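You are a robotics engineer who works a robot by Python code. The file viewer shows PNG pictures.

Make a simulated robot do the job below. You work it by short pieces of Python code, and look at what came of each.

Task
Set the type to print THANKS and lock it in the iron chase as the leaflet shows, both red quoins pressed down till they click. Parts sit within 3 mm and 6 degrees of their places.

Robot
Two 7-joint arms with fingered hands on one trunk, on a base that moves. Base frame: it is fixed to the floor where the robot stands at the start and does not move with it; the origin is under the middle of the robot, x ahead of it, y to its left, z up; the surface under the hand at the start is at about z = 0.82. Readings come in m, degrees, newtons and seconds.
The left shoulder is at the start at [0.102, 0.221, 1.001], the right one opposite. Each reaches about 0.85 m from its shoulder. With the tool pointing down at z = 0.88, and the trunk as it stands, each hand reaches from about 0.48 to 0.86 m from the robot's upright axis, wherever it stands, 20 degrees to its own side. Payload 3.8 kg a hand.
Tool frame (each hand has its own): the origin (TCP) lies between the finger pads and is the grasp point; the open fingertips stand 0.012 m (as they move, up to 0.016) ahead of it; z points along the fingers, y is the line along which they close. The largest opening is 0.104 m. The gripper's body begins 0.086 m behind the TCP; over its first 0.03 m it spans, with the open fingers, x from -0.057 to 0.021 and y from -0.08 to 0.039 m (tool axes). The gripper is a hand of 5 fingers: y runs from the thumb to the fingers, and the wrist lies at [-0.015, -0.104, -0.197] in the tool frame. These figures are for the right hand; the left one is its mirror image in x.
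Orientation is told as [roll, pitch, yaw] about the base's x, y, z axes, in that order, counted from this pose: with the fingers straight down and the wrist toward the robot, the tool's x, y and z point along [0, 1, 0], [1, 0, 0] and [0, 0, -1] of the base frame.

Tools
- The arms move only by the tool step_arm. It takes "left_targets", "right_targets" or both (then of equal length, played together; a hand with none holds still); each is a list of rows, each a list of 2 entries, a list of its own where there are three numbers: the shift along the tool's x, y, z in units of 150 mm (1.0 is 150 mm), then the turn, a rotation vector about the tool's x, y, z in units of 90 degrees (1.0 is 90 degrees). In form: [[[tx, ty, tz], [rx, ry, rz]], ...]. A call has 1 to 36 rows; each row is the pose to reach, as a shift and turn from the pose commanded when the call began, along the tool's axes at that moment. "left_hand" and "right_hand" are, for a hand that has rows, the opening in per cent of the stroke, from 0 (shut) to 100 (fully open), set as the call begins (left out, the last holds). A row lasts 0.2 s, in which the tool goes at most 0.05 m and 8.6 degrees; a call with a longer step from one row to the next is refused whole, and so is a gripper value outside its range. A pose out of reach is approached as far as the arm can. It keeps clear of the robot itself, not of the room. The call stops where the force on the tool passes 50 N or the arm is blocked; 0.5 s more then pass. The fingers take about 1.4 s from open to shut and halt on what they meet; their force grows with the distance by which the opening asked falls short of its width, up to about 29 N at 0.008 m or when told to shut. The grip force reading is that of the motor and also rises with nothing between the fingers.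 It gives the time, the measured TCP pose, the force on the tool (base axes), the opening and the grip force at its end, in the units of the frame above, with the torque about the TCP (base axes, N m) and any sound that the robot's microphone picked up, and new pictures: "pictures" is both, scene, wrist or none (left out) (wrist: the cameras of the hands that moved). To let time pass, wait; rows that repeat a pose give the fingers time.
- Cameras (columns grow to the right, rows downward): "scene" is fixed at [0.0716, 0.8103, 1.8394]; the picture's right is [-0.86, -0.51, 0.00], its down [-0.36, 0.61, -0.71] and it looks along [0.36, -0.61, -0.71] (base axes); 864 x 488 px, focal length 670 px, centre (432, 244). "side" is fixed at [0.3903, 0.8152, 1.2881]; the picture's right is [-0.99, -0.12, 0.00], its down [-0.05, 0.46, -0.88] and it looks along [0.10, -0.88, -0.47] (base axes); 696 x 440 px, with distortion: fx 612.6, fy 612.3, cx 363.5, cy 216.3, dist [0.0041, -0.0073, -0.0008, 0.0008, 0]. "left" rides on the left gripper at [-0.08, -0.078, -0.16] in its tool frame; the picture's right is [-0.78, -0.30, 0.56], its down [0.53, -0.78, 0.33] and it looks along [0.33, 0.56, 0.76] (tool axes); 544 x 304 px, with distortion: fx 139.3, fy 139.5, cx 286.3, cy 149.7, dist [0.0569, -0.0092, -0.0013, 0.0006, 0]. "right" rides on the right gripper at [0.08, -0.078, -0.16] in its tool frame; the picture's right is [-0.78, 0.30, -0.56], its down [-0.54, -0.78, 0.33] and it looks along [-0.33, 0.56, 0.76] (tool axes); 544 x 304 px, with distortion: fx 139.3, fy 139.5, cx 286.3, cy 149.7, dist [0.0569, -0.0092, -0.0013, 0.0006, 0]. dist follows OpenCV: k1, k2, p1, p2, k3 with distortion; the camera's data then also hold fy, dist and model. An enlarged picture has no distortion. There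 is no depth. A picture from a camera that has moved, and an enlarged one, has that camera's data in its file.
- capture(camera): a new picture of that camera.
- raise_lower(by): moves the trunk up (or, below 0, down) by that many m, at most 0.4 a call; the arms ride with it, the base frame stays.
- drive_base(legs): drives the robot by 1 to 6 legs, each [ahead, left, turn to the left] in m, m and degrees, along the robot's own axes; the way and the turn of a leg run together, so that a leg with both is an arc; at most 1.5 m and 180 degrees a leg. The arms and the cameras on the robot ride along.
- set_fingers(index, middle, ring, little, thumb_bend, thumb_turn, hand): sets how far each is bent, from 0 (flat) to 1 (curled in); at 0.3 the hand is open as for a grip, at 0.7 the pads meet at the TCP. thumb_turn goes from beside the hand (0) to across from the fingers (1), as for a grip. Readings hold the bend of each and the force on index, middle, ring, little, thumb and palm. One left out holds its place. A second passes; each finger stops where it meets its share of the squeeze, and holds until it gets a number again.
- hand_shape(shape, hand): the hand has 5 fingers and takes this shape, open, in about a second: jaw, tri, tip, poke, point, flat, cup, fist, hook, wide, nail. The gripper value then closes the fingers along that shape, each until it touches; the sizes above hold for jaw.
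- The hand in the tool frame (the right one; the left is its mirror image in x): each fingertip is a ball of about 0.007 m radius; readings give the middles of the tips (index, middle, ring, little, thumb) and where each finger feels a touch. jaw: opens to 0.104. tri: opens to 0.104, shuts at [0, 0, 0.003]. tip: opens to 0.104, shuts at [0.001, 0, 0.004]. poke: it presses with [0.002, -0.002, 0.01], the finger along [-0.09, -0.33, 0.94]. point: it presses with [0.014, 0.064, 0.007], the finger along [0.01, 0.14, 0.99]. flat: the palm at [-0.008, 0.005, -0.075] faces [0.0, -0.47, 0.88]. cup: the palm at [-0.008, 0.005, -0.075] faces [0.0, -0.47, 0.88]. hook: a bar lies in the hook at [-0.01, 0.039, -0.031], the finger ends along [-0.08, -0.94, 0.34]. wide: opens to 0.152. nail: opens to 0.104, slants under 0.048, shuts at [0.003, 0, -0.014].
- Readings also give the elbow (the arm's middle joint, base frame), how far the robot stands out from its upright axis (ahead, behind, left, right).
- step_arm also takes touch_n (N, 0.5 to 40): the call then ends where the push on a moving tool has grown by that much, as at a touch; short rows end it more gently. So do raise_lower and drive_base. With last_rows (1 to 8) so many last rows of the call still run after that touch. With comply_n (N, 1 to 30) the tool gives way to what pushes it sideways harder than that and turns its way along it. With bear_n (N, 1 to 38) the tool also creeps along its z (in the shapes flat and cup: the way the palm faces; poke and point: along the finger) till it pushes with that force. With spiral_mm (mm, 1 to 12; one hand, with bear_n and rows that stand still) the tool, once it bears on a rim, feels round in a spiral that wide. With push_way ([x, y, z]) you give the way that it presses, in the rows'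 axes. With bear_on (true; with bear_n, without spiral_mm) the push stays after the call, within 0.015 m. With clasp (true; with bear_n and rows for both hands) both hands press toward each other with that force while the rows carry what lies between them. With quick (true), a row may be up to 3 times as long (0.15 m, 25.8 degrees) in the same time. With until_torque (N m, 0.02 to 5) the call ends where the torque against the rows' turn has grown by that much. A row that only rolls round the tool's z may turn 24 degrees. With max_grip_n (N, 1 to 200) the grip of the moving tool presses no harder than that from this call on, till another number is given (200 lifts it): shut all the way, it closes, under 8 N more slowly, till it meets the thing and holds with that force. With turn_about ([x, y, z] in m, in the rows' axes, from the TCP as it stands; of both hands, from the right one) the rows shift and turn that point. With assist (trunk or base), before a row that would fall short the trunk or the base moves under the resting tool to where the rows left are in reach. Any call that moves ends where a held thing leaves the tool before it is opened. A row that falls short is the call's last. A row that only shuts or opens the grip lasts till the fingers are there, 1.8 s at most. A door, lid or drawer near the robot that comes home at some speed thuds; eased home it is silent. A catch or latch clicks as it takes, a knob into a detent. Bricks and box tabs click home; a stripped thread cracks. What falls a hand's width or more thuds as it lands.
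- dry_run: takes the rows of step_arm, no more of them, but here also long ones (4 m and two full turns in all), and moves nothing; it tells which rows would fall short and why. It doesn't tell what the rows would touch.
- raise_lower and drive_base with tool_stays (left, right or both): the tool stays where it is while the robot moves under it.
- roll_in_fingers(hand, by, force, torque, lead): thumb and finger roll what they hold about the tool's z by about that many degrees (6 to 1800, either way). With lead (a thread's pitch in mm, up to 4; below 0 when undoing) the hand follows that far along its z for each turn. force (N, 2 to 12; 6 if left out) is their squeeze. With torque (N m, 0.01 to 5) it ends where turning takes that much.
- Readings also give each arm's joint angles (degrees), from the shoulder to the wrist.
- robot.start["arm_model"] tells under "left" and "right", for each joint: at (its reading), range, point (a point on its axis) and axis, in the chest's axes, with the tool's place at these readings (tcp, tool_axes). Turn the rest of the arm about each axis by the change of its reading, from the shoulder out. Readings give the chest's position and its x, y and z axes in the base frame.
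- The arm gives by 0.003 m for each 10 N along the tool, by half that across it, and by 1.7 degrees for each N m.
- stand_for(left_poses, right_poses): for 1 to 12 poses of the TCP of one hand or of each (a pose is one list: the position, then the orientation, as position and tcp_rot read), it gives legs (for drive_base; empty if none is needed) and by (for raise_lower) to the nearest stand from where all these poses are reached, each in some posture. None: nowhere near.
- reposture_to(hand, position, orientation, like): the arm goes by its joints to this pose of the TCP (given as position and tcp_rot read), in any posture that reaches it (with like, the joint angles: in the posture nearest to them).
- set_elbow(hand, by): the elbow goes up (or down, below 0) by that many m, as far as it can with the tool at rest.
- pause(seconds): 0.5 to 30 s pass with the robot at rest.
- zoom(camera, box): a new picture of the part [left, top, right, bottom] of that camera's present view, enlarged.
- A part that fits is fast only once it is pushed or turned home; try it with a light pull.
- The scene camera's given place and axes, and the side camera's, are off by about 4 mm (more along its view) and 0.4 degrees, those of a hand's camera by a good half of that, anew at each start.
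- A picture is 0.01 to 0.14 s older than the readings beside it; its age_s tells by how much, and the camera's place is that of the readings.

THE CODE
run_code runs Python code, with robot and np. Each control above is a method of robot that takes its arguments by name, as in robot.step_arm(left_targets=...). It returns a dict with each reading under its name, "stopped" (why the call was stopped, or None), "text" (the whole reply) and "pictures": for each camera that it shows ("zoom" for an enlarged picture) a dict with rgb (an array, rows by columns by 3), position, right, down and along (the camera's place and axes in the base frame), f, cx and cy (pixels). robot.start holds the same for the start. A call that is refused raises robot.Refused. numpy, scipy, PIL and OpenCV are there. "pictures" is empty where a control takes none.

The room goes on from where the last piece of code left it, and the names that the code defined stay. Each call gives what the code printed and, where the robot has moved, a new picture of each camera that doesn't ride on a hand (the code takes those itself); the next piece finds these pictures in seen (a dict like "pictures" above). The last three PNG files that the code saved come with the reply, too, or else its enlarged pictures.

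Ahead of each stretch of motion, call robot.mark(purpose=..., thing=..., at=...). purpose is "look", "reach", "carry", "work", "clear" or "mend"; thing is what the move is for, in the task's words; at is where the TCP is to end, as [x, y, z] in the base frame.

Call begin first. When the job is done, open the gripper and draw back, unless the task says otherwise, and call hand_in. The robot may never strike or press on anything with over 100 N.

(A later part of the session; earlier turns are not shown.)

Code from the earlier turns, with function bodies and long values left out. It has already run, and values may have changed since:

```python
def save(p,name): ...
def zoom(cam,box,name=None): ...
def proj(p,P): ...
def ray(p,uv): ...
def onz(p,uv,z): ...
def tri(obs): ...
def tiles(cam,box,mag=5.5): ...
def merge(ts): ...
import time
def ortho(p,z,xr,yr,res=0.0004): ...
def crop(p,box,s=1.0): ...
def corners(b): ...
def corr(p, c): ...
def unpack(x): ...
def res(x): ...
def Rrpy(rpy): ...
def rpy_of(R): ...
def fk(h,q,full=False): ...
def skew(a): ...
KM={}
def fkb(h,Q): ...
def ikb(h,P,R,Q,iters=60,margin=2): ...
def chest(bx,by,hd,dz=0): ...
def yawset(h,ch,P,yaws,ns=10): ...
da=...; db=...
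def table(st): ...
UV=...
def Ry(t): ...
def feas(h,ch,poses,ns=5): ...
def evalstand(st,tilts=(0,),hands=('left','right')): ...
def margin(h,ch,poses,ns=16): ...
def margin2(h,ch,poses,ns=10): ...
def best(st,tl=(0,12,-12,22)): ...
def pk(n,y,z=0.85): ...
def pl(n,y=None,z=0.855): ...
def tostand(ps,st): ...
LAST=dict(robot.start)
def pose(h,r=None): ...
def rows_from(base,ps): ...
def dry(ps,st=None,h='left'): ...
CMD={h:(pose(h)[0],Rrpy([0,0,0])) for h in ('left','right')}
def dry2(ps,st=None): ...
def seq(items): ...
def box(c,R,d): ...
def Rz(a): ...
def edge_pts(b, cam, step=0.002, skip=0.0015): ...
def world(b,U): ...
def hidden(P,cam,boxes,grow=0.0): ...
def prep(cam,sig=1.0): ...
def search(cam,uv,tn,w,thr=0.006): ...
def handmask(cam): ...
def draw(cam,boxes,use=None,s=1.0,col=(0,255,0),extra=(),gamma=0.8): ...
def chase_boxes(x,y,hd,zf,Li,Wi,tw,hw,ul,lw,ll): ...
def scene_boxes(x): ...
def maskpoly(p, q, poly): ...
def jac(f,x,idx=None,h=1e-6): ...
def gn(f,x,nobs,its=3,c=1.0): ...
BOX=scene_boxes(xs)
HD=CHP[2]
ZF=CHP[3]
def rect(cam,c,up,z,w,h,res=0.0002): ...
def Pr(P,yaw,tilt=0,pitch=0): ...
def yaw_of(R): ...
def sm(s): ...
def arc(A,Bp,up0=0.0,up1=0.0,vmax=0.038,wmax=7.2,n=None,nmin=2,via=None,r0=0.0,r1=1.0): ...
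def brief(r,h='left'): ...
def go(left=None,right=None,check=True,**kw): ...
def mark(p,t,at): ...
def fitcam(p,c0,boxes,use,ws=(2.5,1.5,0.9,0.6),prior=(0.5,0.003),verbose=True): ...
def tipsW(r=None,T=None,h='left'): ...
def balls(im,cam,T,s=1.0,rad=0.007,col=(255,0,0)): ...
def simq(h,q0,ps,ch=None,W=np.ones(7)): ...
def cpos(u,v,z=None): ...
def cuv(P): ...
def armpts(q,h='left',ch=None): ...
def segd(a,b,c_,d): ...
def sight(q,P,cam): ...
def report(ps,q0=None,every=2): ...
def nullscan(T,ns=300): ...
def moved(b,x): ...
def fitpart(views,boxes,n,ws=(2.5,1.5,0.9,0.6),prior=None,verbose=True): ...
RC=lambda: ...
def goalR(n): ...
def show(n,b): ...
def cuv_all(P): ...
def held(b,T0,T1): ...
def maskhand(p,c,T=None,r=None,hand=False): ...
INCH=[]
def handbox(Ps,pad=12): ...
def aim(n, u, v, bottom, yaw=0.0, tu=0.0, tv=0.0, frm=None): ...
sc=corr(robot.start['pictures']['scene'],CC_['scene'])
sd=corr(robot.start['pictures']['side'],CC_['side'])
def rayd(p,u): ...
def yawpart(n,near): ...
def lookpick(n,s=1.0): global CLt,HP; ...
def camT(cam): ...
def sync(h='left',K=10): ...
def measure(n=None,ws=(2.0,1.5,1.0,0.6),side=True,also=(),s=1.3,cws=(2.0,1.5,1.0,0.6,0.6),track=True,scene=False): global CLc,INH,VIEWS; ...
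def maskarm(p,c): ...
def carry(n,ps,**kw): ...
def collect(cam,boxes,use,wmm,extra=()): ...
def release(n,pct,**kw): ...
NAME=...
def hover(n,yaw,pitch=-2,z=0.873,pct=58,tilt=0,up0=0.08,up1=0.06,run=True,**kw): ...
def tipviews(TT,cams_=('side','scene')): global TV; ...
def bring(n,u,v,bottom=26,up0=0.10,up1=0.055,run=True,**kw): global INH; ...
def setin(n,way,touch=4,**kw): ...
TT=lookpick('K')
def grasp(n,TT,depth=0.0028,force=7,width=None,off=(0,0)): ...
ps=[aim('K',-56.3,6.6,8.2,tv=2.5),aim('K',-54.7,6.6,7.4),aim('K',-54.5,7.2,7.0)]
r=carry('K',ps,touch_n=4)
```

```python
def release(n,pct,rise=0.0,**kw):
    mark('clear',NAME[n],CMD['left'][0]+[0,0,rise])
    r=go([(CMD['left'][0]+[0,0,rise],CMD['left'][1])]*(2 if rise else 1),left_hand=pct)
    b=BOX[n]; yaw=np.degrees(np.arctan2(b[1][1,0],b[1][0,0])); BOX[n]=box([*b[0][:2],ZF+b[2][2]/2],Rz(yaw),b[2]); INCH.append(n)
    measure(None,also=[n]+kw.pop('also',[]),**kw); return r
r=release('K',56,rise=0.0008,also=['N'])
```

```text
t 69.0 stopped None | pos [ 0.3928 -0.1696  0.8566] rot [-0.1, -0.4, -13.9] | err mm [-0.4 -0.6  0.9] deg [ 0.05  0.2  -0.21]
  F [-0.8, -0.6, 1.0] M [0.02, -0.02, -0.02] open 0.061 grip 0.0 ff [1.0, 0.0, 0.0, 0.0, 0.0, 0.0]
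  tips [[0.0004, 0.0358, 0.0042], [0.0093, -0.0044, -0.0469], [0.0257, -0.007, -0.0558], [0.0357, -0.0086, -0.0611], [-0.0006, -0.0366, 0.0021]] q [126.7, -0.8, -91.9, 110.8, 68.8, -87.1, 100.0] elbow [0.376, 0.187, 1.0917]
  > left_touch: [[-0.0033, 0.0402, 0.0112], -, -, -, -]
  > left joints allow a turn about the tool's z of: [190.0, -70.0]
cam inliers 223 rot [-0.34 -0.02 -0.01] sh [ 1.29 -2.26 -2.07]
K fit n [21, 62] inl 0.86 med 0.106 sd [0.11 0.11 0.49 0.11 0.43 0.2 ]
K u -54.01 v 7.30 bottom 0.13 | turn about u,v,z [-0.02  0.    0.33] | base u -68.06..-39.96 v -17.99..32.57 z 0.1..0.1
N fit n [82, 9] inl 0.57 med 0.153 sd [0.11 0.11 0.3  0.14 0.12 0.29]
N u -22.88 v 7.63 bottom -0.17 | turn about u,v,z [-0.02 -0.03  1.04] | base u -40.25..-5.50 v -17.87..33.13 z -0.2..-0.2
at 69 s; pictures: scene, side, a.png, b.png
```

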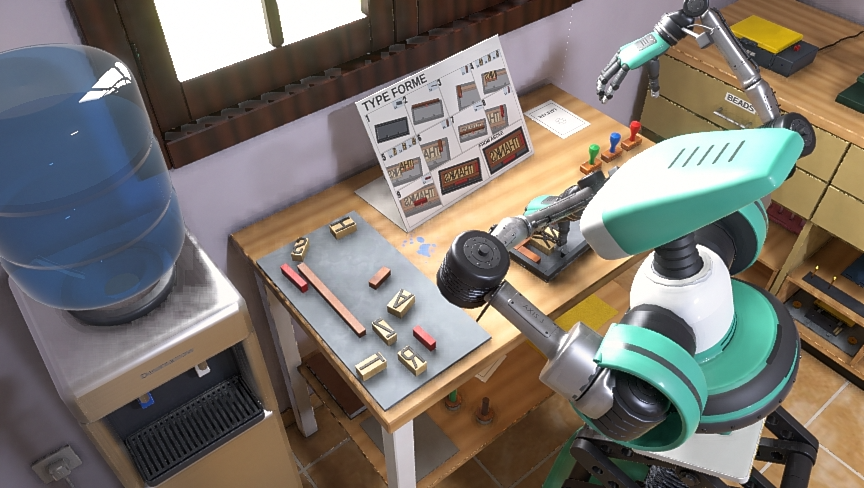

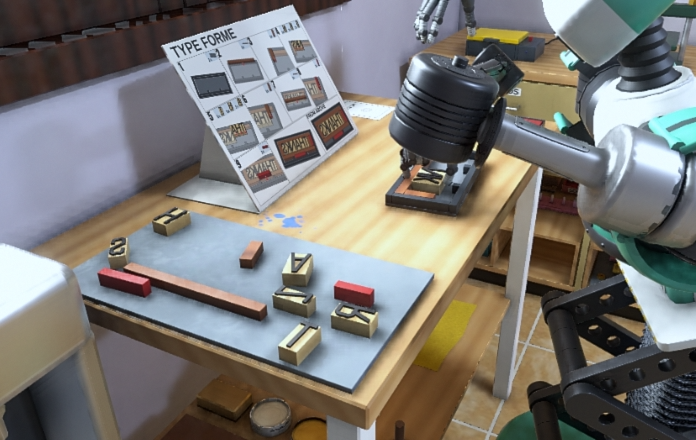

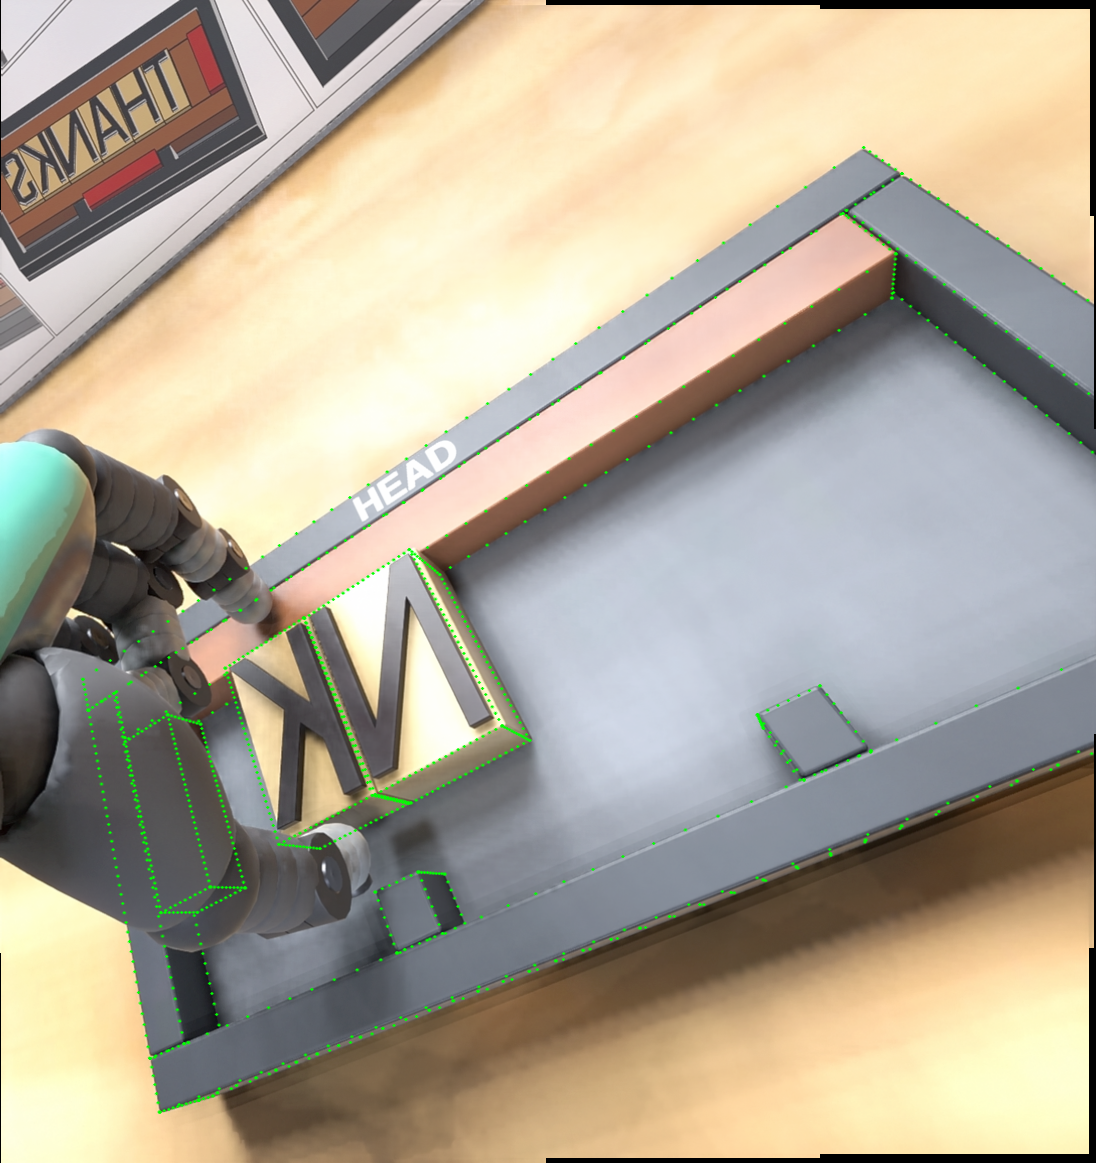

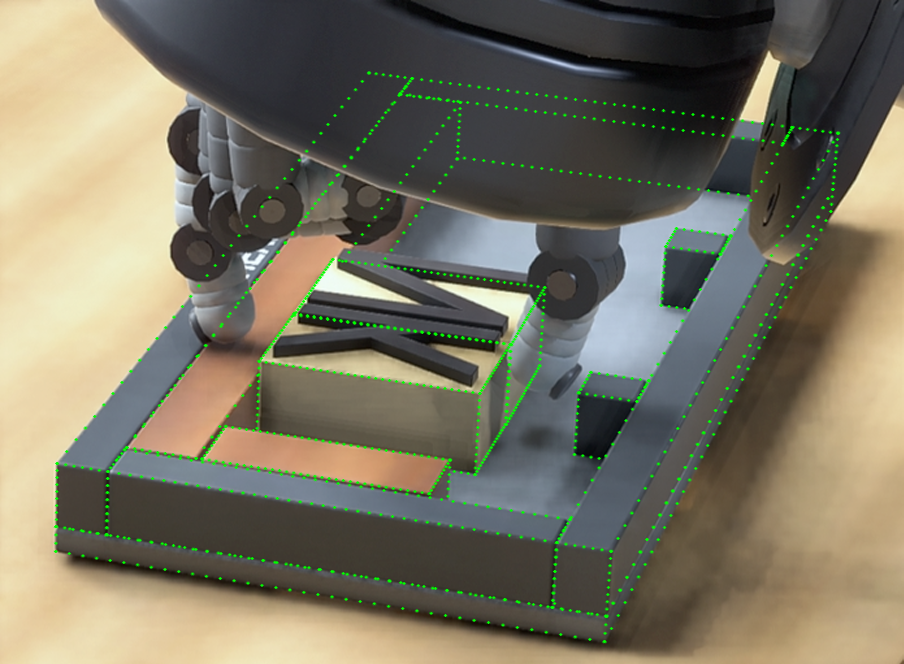

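```python
def dry3(ps,st):
    return robot.dry_run(left_targets=rows_from(CMD['left'],[(p[:3],Rrpy(p[3:])) for p in tostand(ps,st)]))['text'].split('\n')[0][:150]
def seq2(n,y,p,y2):
    P=BOX[n][0]; return [[0.52,0.0,0.92,0,0,(y+HD)/2],[P[0],P[1],0.875,0,0,y],[P[0],P[1],0.843,0,0,y],[P[0],P[1],0.91,0,0,y],[0.52,0.0,0.92,0,0,(y+y2)/2],pl(p,y2,0.89),pl(p,y2,0.848)]
REST=[('S',-68,'S',HD),('A',89.2,'A',HD),('H',-113.8,'H',HD),('T',-111.8,'T',HD),('F1',-93.2,'Fr',HD),('B1',70.1,'Bf',HD),('Q2',-106.7,'Q2',HD-90),('Q1',74,'Q1',HD),('Q1',-16,'Q1',HD-90)]
ps_=[]
for n,y,p,y2 in REST: ps_+=[([*BOX[n][0][:2],0.85],Rrpy([0,0,y])),([*cpos(*UV[p]),0.86],Rrpy([0,0,y2]))]
print(' '*18,' '.join('%7s'%p[0] for p in REST))
for a in (0.0,0.02,0.04):
  for b in (0.03,0.06,0.09):
    for hd in (-28,-34,-40):
        mg,Q,el=margin2('left',chest(*(a*da+b*db),hd,0),ps_,ns=30)
        print('%5.2f %5.2f %4d  '%(a,b,hd),' '.join('%3d/%3d'%tuple(m) for m in mg.reshape(-1,2)),' H elbow bend',Q[4,3].round())
```

```text
S       A       H       T      F1      B1      Q2      Q1      Q1
 0.00  0.03  -28    23/ 12  12/ 29  -9/ 29  28/ 24  45/ 21  24/ 25  20/ 40  11/ 23  56/ 21  H elbow bend 25.0
 0.00  0.03  -34    30/  7  13/ 24  -9/ 23  25/ 28  43/ 27  24/ 20  19/ 40  10/ 19  55/ 15  H elbow bend 83.0
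 0.00  0.03  -40    35/ -9  12/ 19   9/ 25  17/ 27  40/ 22  23/ 15  13/ 34  26/ 14  45/ 10  H elbow bend 30.0
 0.00  0.06  -28    30/ 17   8/ 18  -9/ 24  28/ 20  47/ 16  20/ 28  17/ 34  18/ 26  54/ 25  H elbow bend 2.0
 0.00  0.06  -34    36/ 12   8/ 13   0/ 28  25/ 26  43/ 23  20/ 26  15/ 43  18/ 25  51/ 19  H elbow bend 20.0
 0.00  0.06  -40    41/  7   8/ 24  17/ 27  16/ 28  40/ 28  20/ 21  14/ 39  26/ 20  46/ 14  H elbow bend 37.0
 0.00  0.09  -28    35/ 23   5/ 24  -9/ 18  31/ 14  44/ 10  14/ 23  14/ 28  12/ 21  52/ 30  H elbow bend 3.0
 0.00  0.09  -34    41/ 13   5/ 23   8/ 26  25/ 21  40/ 17  23/ 28  11/ 37  20/ 26  48/ 24  H elbow bend 29.0
 0.00  0.09  -40    46/ 12   3/ 27  22/ 28  16/ 27  37/ 24  22/ 22  10/ 45  23/ 26  45/ 19  H elbow bend 42.0
 0.02  0.03  -28    33/ 10   9/ 26  -9/ 27  27/ 24  45/ 20  24/ 23  17/ 40  18/ 20  53/ 17  H elbow bend 11.0
 0.02  0.03  -34    39/  5  11/ 22  15/ 28  21/ 28  41/ 26  16/ 18  16/ 37  25/ 17  50/ 12  H elbow bend 35.0
 0.02  0.03  -40    43/ -9   7/ 17  25/ 18  13/ 28  39/ 17  20/ 13  14/ 31  23/ 12  42/  7  H elbow bend 45.0
 0.02  0.06  -28    39/ 15   4/ 28   4/ 23  30/ 19  42/ 15  19/ 26  13/ 34  12/ 25  50/ 22  H elbow bend 24.0
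 0.02  0.06  -34    44/ 10   8/ 28  21/ 27  21/ 19  38/ 21  22/ 24  12/ 43  23/ 23  46/ 16  H elbow bend 41.0
 0.02  0.06  -40    48/  5   8/ 23  27/ 26  12/ 26  36/ 27  12/ 19  10/ 36  23/ 18  43/ 11  H elbow bend 50.0
 0.02  0.09  -28    43/ 20   3/ 23  10/ 18  28/ 13  40/  9  20/ 22  10/ 28  16/ 20  47/ 27  H elbow bend 31.0
 0.02  0.09  -34    49/ 15   1/ 25  24/ 24  22/ 20  36/ 17  23/ 25   8/ 37  20/ 24  43/ 21  H elbow bend 45.0
 0.02  0.09  -40    51/ 10   6/ 27  32/ 25  12/ 25  33/ 23  25/ 24   7/ 42  23/ 25  41/ 16  H elbow bend 54.0
 0.04  0.03  -28    42/  7   9/ 25  18/ 26  26/ 23  40/ 19  25/ 17  14/ 40  18/ 20  48/ 14  H elbow bend 38.0
 0.04  0.03  -34    47/  3   9/ 13  28/ 26  18/ 28  37/ 25  10/ 16  13/ 34  26/ 16  46/  9  H elbow bend 49.0
 0.04  0.03  -40    48/ -9   8/ 15  29/ 21  10/ 25  35/ 27  12/ 12  13/ 28  21/ 11  42/  4  H elbow bend 56.0
 0.04  0.06  -28    47/ 13   6/ 27  22/ 19  27/ 17  37/ 14  23/ 25  10/ 34  15/ 24  45/ 19  H elbow bend 43.0
 0.04  0.06  -34    51/  8   3/ 26  32/ 27  18/ 23  34/ 20  23/ 23   8/ 39  24/ 22  42/ 14  H elbow bend 53.0
 0.04  0.06  -40    50/  3   5/ 21  31/ 27  12/ 24  32/ 26  23/ 18   5/ 33  24/ 17  39/  8  H elbow bend 59.0
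 0.04  0.09  -28    51/ 18   1/ 20  25/ 17  25/ 12  35/  8  19/ 19   6/ 28  12/ 19  42/ 24  H elbow bend 46.0
 0.04  0.09  -34    51/ 13   3/ 27  33/ 22  17/ 18  31/ 15  17/ 26   5/ 37  22/ 24  39/ 19  H elbow bend 56.0
 0.04  0.09  -40    52/  9   5/ 26  30/ 26  13/ 25  29/ 21  20/ 24   4/ 39  21/ 23  36/ 13  H elbow bend 63.0
at 69 s; pictures: none, as the robot has not moved
```

```python
for st in ((0.02,0.055,-34),(0.015,0.06,-36)):
    print(st)
    for it in REST: print('  ',it[:2],dry3(seq2(*it),st))
TL,TR_,BL=np.array([0.8057,-0.0978,1.0885]),np.array([0.69,-0.5006,1.0865]),np.array([0.668,-0.064,0.822])
ex=(TR_-TL)/np.linalg.norm(TR_-TL); ey=TL-BL; ey-=ex*(ey@ex); hl=np.linalg.norm(ey); ey/=hl
OBST={'leaflet':box((BL+TR_)/2,np.array([ex,ey,np.cross(ex,ey)]).T,[0.425,hl+0.004,0.008]),
      'cooler':box([*(np.array([0.703,0.362])+0.17*da+0.16*db),0.5],Rz(-19.8),[0.34,0.32,1.01]),
      'bottle':box([*(np.array([0.703,0.362])+0.17*da+0.16*db),1.25],Rz(-19.8),[0.26,0.26,0.42]),
      'tray':box([0.633,0.137,0.83],Rz(-19.8),[0.46,0.25,0.042])}
def bdist(P,b): q=np.abs((P-b[0])@b[1])-b[2]/2; return np.linalg.norm(np.maximum(q,0),axis=-1)
HSP=[([0,0.035,-0.012],0.016),([0,-0.038,-0.012],0.014),([0,0.045,-0.04],0.014),([0.04,0.035,-0.04],0.018),([0.02,0.035,-0.06],0.025),([0.0,0.01,-0.09],0.028),([0.035,0.01,-0.09],0.028),([0.015,-0.03,-0.115],0.04),([0,-0.05,-0.06],0.02),([-0.08,-0.078,-0.16],0.028),([-0.04,-0.08,-0.165],0.015)]
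def clear(ps,q0=None,ch=None):
    o=simq('left',q0 or LAST['left_joint angles'],ps,ch); out={k:(9,None) for k in OBST}
    for i,((P,R),(q,e,el)) in enumerate(zip(ps,o)):
        a=armpts(q,ch=ch); S=[(P+R@np.array(c_),r_,'hand') for c_,r_ in HSP]
        S+=[(a[3],0.075,'elbow'),(a[5],0.055,'wrist'),(a[6],0.042,'wrist')]+[(a[3]+(a[4]-a[3])*s,0.045,'fore') for s in (0.6,1.2)]+[(a[4]+(a[5]-a[4])*s,0.036,'fore') for s in (0.3,0.5,0.7,0.85)]
        for k,b in OBST.items():
            for c_,r_,nm in S:
                if k=='tray' and nm=='hand': continue
                d=bdist(c_,b)-r_
                if d<out[k][0]: out[k]=(round(float(d),3),nm,i)
    print('clearance',out); return out
print(LAST['robot x, y, heading'],LAST['stands out'])
```

```text
(0.02, 0.055, -34)
   ('S', -68) left hand would fall short: row 1, 6, 7 (row 1: joint 4 at its end (1 is at the shoulder); short by 0.138 m and 2.0 degrees; another posture of the ar
   ('A', 89.2) left hand would fall short: row 2, 4, 5 (row 2: joint 1, 6 at its end (1 is at the shoulder); short by 0.028 m and 10.0 degrees; another posture of th
   ('H', -113.8) every row is in reach
   ('T', -111.8) every row is in reach
   ('F1', -93.2) left hand would fall short: row 1 (row 1: joint 4 at its end (1 is at the shoulder); short by 0.138 m and 2.0 degrees; another posture of the arm reac
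   ('B1', 70.1) left hand would fall short: row 4, 5 (row 4: joint 1, 6 at its end (1 is at the shoulder); short by 0.012 m and 0.0 degrees; another posture of the ar
   ('Q2', -106.7) every row is in reach
   ('Q1', 74) every row is in reach
   ('Q1', -16) left hand would fall short: row 1 (row 1: joint 4 at its end (1 is at the shoulder); short by 0.093 m and 8.0 degrees; another posture of the arm reac
(0.015, 0.06, -36)
   ('S', -68) left hand would fall short: row 1, 6, 7 (row 1: joint 4 at its end (1 is at the shoulder); short by 0.152 m and 3.0 degrees; another posture of the ar
   ('A', 89.2) left hand would fall short: row 2, 3, 4, 5 (row 2: joint 1, 6 at its end (1 is at the shoulder); short by 0.05 m and 19.0 degrees; another posture of 
   ('H', -113.8) left hand would fall short: row 1 (row 1: joint 4 at its end (1 is at the shoulder); short by 0.152 m and 5.0 degrees; another posture of the arm reac
   ('T', -111.8) left hand would fall short: row 1 (row 1: joint 4 at its end (1 is at the shoulder); short by 0.152 m and 4.0 degrees; another posture of the arm reac
   ('F1', -93.2) left hand would fall short: row 1 (row 1: joint 4 at its end (1 is at the shoulder); short by 0.16 m and 1.0 degrees; another posture of the arm reach
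   ('B1', 70.1) left hand would fall short: row 2, 4, 5 (row 2: joint 1, 6 at its end (1 is at the shoulder); short by 0.086 m and 14.0 degrees; another posture of th
   ('Q2', -106.7) left hand would fall short: row 1 (row 1: joint 4 at its end (1 is at the shoulder); short by 0.152 m and 4.0 degrees; another posture of the arm reac
   ('Q1', 74) every row is in reach
   ('Q1', -16) left hand would fall short: row 1 (row 1: joint 4 at its end (1 is at the shoulder); short by 0.117 m and 10.0 degrees; another posture of the arm rea
[-0.0011, 0.0033, 0.1] [0.451, 0.317, 0.306, 0.628]
at 69 s; pictures: scene, side
```

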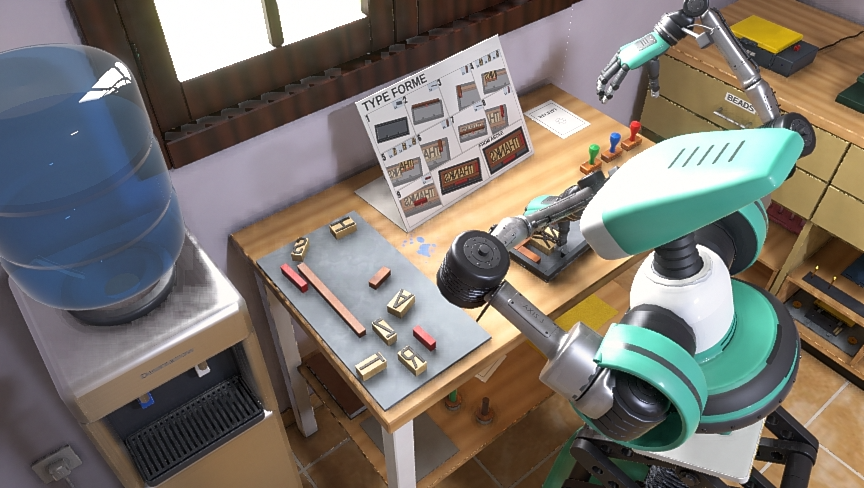

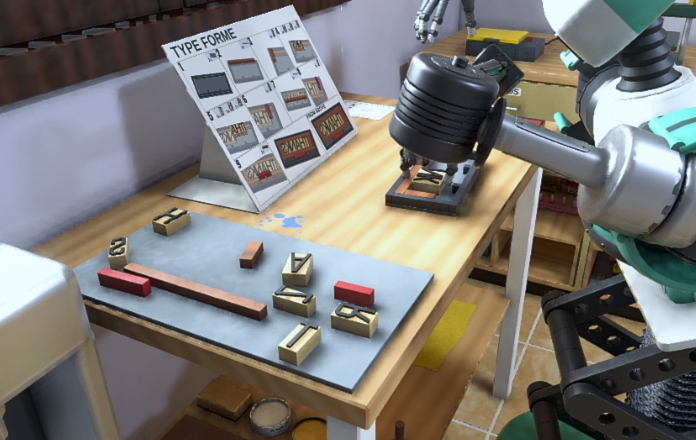

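```python
def wdist(ps,ch):
    sh=ch[0]+ch[1]@KM['left']['p'][1]; return min(np.linalg.norm(P+R@[0.01,-0.11,-0.19]-sh) for P,R in ps)
def plan(A,Bp,up0,up1,ch=None,q0=None,wmin=0.235,cmin=0.03,vias=None,quiet=False):
    ch=ch or (np.array(LAST['chest position']),np.array(LAST['chest axes']).T); mid=(A[0]+Bp[0])/2+[0,0,0.08]; cand=[]
    d=Bp[0]-A[0]; nrm=np.array([d[1],-d[0],0]); nrm/=np.linalg.norm(nrm); nrm*=np.sign(nrm[0])
    for off in (vias or (0,0.08,-0.08,0.16,0.24,-0.16)):
        for r0,r1 in ((0,1),(0,0.7),(0.3,1)):
            L=arc(A,Bp,up0,up1,via=(mid+nrm*off if off else None),r0=r0,r1=r1)
            if len(L)<=34 and wdist(L,ch)>=min(wmin,wdist([A,Bp],ch)-0.003): cand.append((len(L)+abs(off)*8+(r1-r0<1)*0.5,off,r0,r1,L))
    cand.sort(key=lambda c_:c_[0])
    import io,contextlib
    for c_ in cand:
        with contextlib.redirect_stdout(io.StringIO()): cl=clear(c_[4],q0,ch)
        if min(v[0] for v in cl.values())>=cmin:
            if not quiet: print('plan',c_[1:4],'rows',len(c_[4]),cl)
            return c_[4]
    print('no plan',len(cand),cl if cand else ''); return None
def toS(ps,st):
    o=np.r_[st[0]*da+st[1]*db,0]; Q=Rz(-st[2]); return [(Q@(P-o),Q@R) for P,R in ps]
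def fromS(T,st):
    o=np.r_[st[0]*da+st[1]*db,0]; Q=Rz(st[2]); return (Q@T[0]+o,Q@T[1])
REST=[('S',-68,'S',HD,0),('A',89.2,'A',HD,0),('H',-113.8,'H',HD,12),('T',-111.8,'T',HD,0),('F1',-93.2,'Fr',HD,0),('B1',70.1,'Bf',HD,0),('Q2',-106.7,'Q2',HD-90,0),('Q1',74,'Q1',HD,0)]
def trial(st):
    ch=chest(*(st[0]*da+st[1]*db),st[2],0); print('STAND',st); prev=Pr(cpos(-55,7,0.86),HD)
    for n,y,p,y2,t in REST:
        hv=Pr([*BOX[n][0][:2],0.873],y,t); gp=Pr([*BOX[n][0][:2],0.845],y,t); tp=Pr(cpos(*UV[p],0.872),y2,t); q0=[130,10,-92,110,70,-85,95]
        L1=plan(prev,hv,0.08,0.06,ch,q0,quiet=True)
        if L1 is None: print('  ',n,'no way there'); continue
        q1=simq('left',q0,L1,ch)[-1][0]; L2=plan(gp,tp,0.1,0.06,ch,q1,quiet=True)
        if L2 is None: print('  ',n,'no way back'); continue
        ps=[prev]+L1[1::2]+[hv,gp]+L2[1::2]+[tp,Pr(cpos(*UV[p],0.85),y2,t)]
        print('  ',n,len(L1),len(L2),robot.dry_run(left_targets=rows_from(CMD['left'],toS(ps,st)))['text'].split('\n')[0][:140]); prev=Pr(cpos(*UV[p],0.856),y2,t)
t0=time.time()
for st in ((0.0,0.055,-29),(0.0,0.07,-31)): trial(st); print(time.time()-t0)
```

```text
STAND (0.0, 0.055, -29)
Traceback (most recent call last):
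  File "code63", line 35, in <module>
    for st in ((0.0,0.055,-29),(0.0,0.07,-31)): trial(st); print(time.time()-t0)
                                                ~~~~~^^^^
  File "code63", line 30, in trial
    q1=simq('left',q0,L1,ch)[-1][0]; L2=plan(gp,tp,0.1,0.06,ch,q1,quiet=True)
                                        ~~~~^^^^^^^^^^^^^^^^^^^^^^^^^^^^^^^^^
  File "code63", line 14, in plan
    with contextlib.redirect_stdout(io.StringIO()): cl=clear(c_[4],q0,ch)
                                                       ~~~~~^^^^^^^^^^^^^
  File "code62", line 14, in clear
    o=simq('left',q0 or LAST['left_joint angles'],ps,ch); out={k:(9,None) for k in OBST}
                  ^^^^^^^^^^^^^^^^^^^^^^^^^^^^^^^
ValueError: The truth value of an array with more than one element is ambiguous. Use a.any() or a.all()
at 69 s; pictures: none, as the robot has not moved
```

```python
_clear=clear
def clear(ps,q0=None,ch=None): return _clear(ps,None if q0 is None else list(q0),ch)
t0=time.time()
for st in ((0.0,0.055,-29),(0.0,0.07,-31)): trial(st); print(time.time()-t0)
```

```text
STAND (0.0, 0.055, -29)
   S 18 18 every row is in reach
   A 19 19 every row is in reach
no plan 18 {'leaflet': (-0.025, 'hand', 16), 'cooler': (0.121, 'fore', 22), 'bottle': (0.156, 'fore', 22), 'tray': (0.091, 'elbow', 22)}
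   H no way there
   T 19 20 every row is in reach
   F1 17 18 every row is in reach
   B1 20 19 every row is in reach
   Q2 18 18 every row is in reach
   Q1 29 21 every row is in reach
14.410030364990234
STAND (0.0, 0.07, -31)
   S 18 18 every row is in reach
   A 19 19 every row is in reach
no plan 18 {'leaflet': (-0.025, 'hand', 16), 'cooler': (0.11, 'fore', 22), 'bottle': (0.144, 'fore', 22), 'tray': (0.09, 'elbow', 22)}
   H no way there
   T 19 20 left hand would fall short: row 17, 18 (row 17: joint 4 at its end (1 is at the shoulder); short by 0.025 m and 4.0 degrees; another posture
   F1 17 18 every row is in reach
   B1 20 19 every row is in reach
   Q2 18 18 every row is in reach
   Q1 29 21 every row is in reach
30.351414918899536
at 69 s; pictures: scene, side
```

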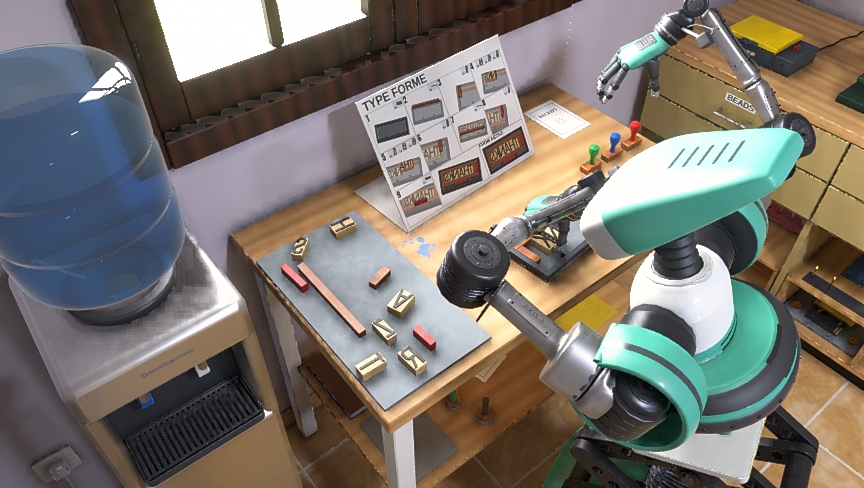

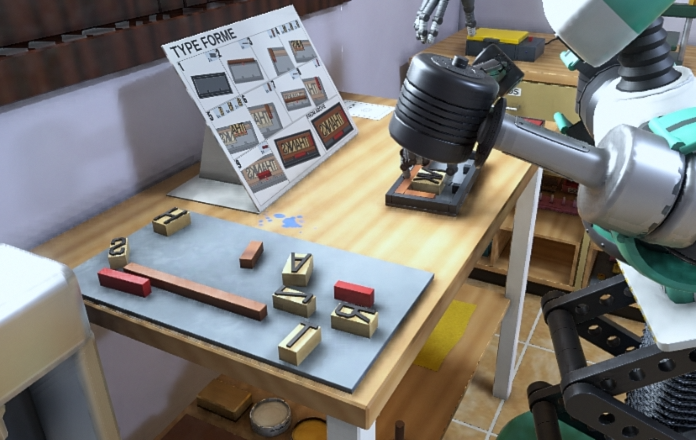

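```python
st=(0.005,0.055,-29.5); ch=chest(*(st[0]*da+st[1]*db),st[2],0); q0=[130,10,-92,110,70,-85,95]; prev=Pr(cpos(8,7,0.857),HD)
for t in (10,16):
  for via in ([0.66,0.16,0.94],[0.72,0.2,0.94],[0.70,0.28,0.94]):
    hv=Pr([*BOX['H'][0][:2],0.873],-113.8,t); gp=Pr([*BOX['H'][0][:2],0.848],-113.8,t); tp=Pr(cpos(39,7,0.872),HD,t)
    L1=arc(prev,hv,0.08,0.05,via=via); L2=arc(gp,tp,0.07,0.06,via=via); print(t,via,len(L1),len(L2),round(wdist(L1,ch),3)); clear(L1,q0,ch); clear(L2,simq('left',q0,L1,ch)[-1][0],ch)
    ps=[prev]+L1[1::2]+[hv,gp]+L2[1::2]+[tp,Pr(cpos(39,7,0.85),HD,t)]
    print('    ',robot.dry_run(left_targets=rows_from(CMD['left'],toS(ps,st)))['text'].split('\n')[0][:140])
```

```text
10 [0.66, 0.16, 0.94] 18 19 0.307
clearance {'leaflet': (0.039, 'hand', 12), 'cooler': (0.108, 'fore', 14), 'bottle': (0.141, 'fore', 14), 'tray': (0.099, 'elbow', 17)}
clearance {'leaflet': (0.032, 'hand', 4), 'cooler': (0.108, 'fore', 2), 'bottle': (0.142, 'fore', 2), 'tray': (0.091, 'elbow', 0)}
     every row is in reach
10 [0.72, 0.2, 0.94] 19 19 0.308
clearance {'leaflet': (0.043, 'hand', 17), 'cooler': (0.107, 'fore', 15), 'bottle': (0.139, 'fore', 15), 'tray': (0.099, 'elbow', 18)}
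clearance {'leaflet': (0.038, 'hand', 5), 'cooler': (0.107, 'fore', 2), 'bottle': (0.141, 'fore', 2), 'tray': (0.091, 'elbow', 0)}
     every row is in reach
10 [0.7, 0.28, 0.94] 19 19 0.293
clearance {'leaflet': (0.043, 'hand', 17), 'cooler': (0.103, 'fore', 15), 'bottle': (0.136, 'fore', 15), 'tray': (0.101, 'elbow', 18)}
clearance {'leaflet': (0.046, 'hand', 1), 'cooler': (0.103, 'fore', 3), 'bottle': (0.137, 'fore', 2), 'tray': (0.093, 'elbow', 0)}
     every row is in reach
16 [0.66, 0.16, 0.94] 19 19 0.302
clearance {'leaflet': (0.041, 'hand', 13), 'cooler': (0.105, 'fore', 15), 'bottle': (0.14, 'fore', 15), 'tray': (0.097, 'elbow', 18)}
clearance {'leaflet': (0.034, 'hand', 4), 'cooler': (0.102, 'fore', 2), 'bottle': (0.14, 'fore', 2), 'tray': (0.09, 'elbow', 0)}
     every row is in reach
16 [0.72, 0.2, 0.94] 19 19 0.304
clearance {'leaflet': (0.042, 'hand', 17), 'cooler': (0.103, 'fore', 15), 'bottle': (0.138, 'fore', 15), 'tray': (0.097, 'elbow', 18)}
clearance {'leaflet': (0.04, 'hand', 4), 'cooler': (0.101, 'fore', 2), 'bottle': (0.138, 'fore', 2), 'tray': (0.09, 'elbow', 0)}
     every row is in reach
16 [0.7, 0.28, 0.94] 19 19 0.289
clearance {'leaflet': (0.042, 'hand', 17), 'cooler': (0.099, 'fore', 15), 'bottle': (0.135, 'fore', 15), 'tray': (0.099, 'elbow', 18)}
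clearance {'leaflet': (0.045, 'hand', 1), 'cooler': (0.098, 'fore', 2), 'bottle': (0.135, 'fore', 2), 'tray': (0.092, 'elbow', 0)}
     every row is in reach
at 69 s; pictures: scene, side
```

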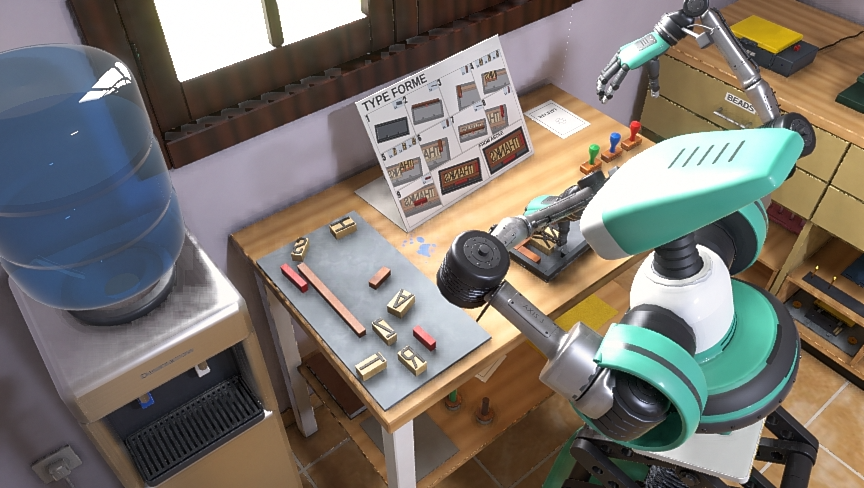

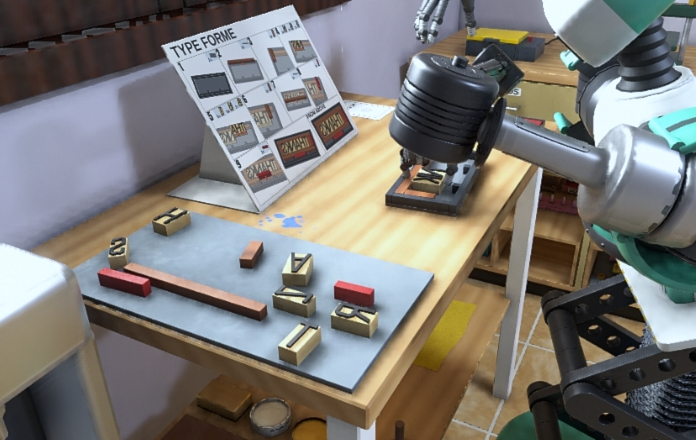

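```python
print('dresser corner',tri([(sc,(654,42)),(sd,(408,59))])); P0=tri([(sc,(654,42)),(sd,(408,59))])[0]; print('dresser front',onz(sc,(863,150),P0[2]))
mid=Pr([0.58,0.0,0.925],-40,0,-1.5)
L=arc(CMD['left'],mid,0.09,0.0001); clear(L)
if onz(sc,(863,150),P0[2])[1]<-0.75:
    mark('reach',NAME['S'],[*BOX['S'][0][:2],0.873])
    r=go(L,left_hand=58)
    r=robot.drive_base(legs=[[0.010,0.055,-29.5]],tool_stays='left'); LAST.update(r); print(r['text'])
```

```text
dresser corner (array([ 0.474 , -1.1736,  0.8188]), [0.3, 0.3])
dresser front [-0.1491 -0.9017  0.8188]
clearance {'leaflet': (0.098, 'hand', 10), 'cooler': (0.253, 'fore', 10), 'bottle': (0.292, 'fore', 10), 'tray': (0.157, 'elbow', 10)}
t 71.6 stopped None | pos [ 0.5809 -0.0018  0.9245] rot [-0.1, -1.6, -40.0] | err mm [ 0.9 -1.8 -0.5] deg [-0.14 -0.01 -0.  ]
  F [0.9, -0.7, -0.6] M [-0.04, -0.01, 0.01] open 0.062 grip 0.0 ff [0.1, 0.1, 0.0, 0.0, 0.0, 0.1]
  tips [[0.0008, 0.0374, 0.0039], [0.0093, -0.0044, -0.0469], [0.0251, -0.007, -0.0556], [0.0357, -0.0086, -0.0611], [-0.0001, -0.038, 0.0025]] q [119.4, 35.0, -83.8, 100.0, 83.2, -66.0, 28.7] elbow [0.3518, 0.3641, 1.0536]
  > left joints allow a turn about the tool's z of: [110.0, -150.0]
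t: 76.4
left_position: [0.5805, -0.0018, 0.924]
left_tcp_rot: [0.0, -1.4, -39.9]
left_wrist_force: [0.1, -0.4, 0.3]
left_moment: [-0.04, 0.01, 0.0]
left_opening: 0.062
left_gripper_force: 0.1
left_shape: tip
left_bend: [0.46, 0.93, 0.95, 0.96, 0.46, 1.0]
left_finger forces: [0.1, 0.0, 0.0, 0.0, 0.0, 0.1]
left_fingertips: [[0.0008, 0.0374, 0.0039], [0.0093, -0.0044, -0.0469], [0.0251, -0.007, -0.0556], [0.0357, -0.0086, -0.0611], [-0.0001, -0.038, 0.0025]]
left_joint angles: [120.1, 76.8, -80.8, 127.6, 79.2, -75.6, 42.5]
left_elbow: [0.4345, 0.3882, 1.0295]
right_position: [0.0885, -0.5624, 1.0293]
right_tcp_rot: [-0.1, 0.0, 10.2]
right_wrist_force: [0.3, 0.2, 0.9]
right_moment: [0.02, -0.01, 0.01]
right_opening: 0.1039
right_gripper_force: 0.0
right_shape: jaw
right_bend: [0.3, 0.3, 0.3, 0.3, 0.3, 0.97]
right_finger forces: [0.1, 0.0, 0.0, 0.1, 0.0, 0.0]
right_fingertips: [[0.0062, 0.0576, 0.0031], [-0.0104, 0.0591, 0.004], [-0.0275, 0.0591, -0.0002], [-0.0424, 0.0566, -0.0197], [0.0007, -0.0588, 0.0022]]
right_joint angles: [106.6, 107.2, -50.8, 95.9, 122.6, -99.5, -37.8]
right_elbow: [-0.1962, -0.4093, 1.0248]
trunk travel left (down, up): [-0.104, 0.352]
robot x, y, heading: [0.0209, 0.0485, -29.3]
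stands out: [0.564, 0.37, 0.567, 0.628]
chest position: [0.0777, 0.0203, 1.0183]
chest axes: [[0.825, -0.4673, -0.3176], [0.4929, 0.8701, 0.0003], [0.2762, -0.1568, 0.9482]]
at 76 s; pictures: scene, side
```

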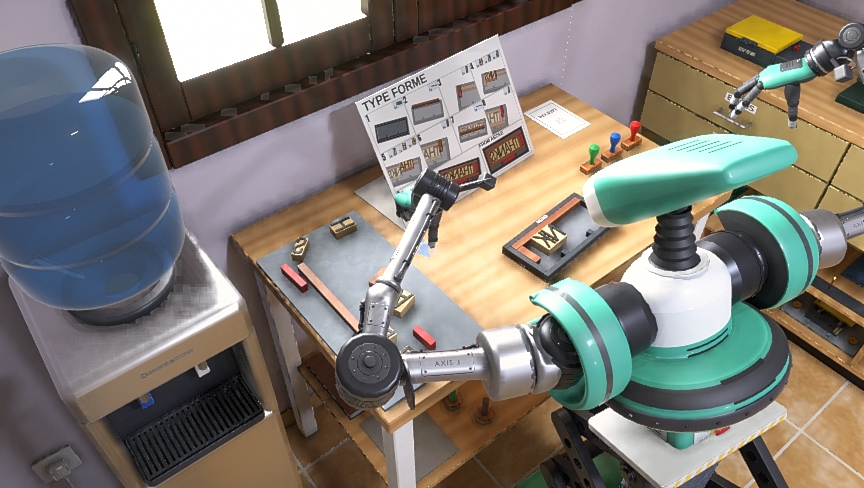

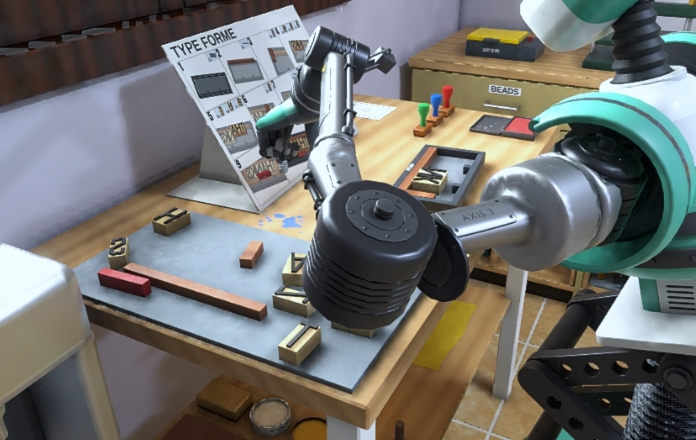

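```python
CMD['left']=sync(); CMD['right']=pose('right')
hv=Pr([*BOX['S'][0][:2],0.873],yawpart('S',-68),0,-1.5); L=arc(CMD['left'],hv,0.0001,0.05); cl=clear(L+[Pr([*BOX['S'][0][:2],0.848],-68)])
if min(v[0] for v in cl.values())>0.03:
    mark('reach',NAME['S'],hv[0]); r=go(L)
    TT=lookpick('S'); tipviews(TT)
```

```text
sync: shift [ 0.96 -0.58 -0.33] turn [-0.    0.02  0.1 ] rms 0.87 tip dev 0.0008
clearance {'leaflet': (0.071, 'hand', 3), 'cooler': (0.061, 'wrist', 11), 'bottle': (0.08, 'wrist', 10), 'tray': (0.084, 'elbow', 11)}
t 79.2 stopped None | pos [0.8246 0.1122 0.8714] rot [0.0, -1.3, -67.9] | err mm [ 0.   2.7 -1.6] deg [0.19 0.08 0.12]
  F [-0.8, 0.4, -0.8] M [-0.03, 0.02, 0.02] open 0.062 grip 0.0 ff [0.0, 0.0, 0.0, 0.0, 0.0, 0.1]
  tips [[0.0008, 0.0374, 0.0039], [0.0093, -0.0044, -0.0469], [0.0251, -0.007, -0.0556], [0.0357, -0.0086, -0.0611], [-0.0001, -0.038, 0.0025]] q [107.8, 58.9, -76.6, 52.3, 109.5, -73.1, -47.4] elbow [0.4887, 0.3117, 1.0117]
  > left joints allow a turn about the tool's z of: [20.0, -160.0]
cam fit: n 329 inl 0.76 med mm 0.113 rot [-0.31 -0.05 -0.32] sh [ 0.67 -4.76 -1.4 ]
true-read [ 1.3 -1.5  0.6] true-cmd [ 1.3  1.3 -1. ] rot [0.05 0.18 0.42]
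at 79 s; pictures: scene, side, a.png, b.png
```

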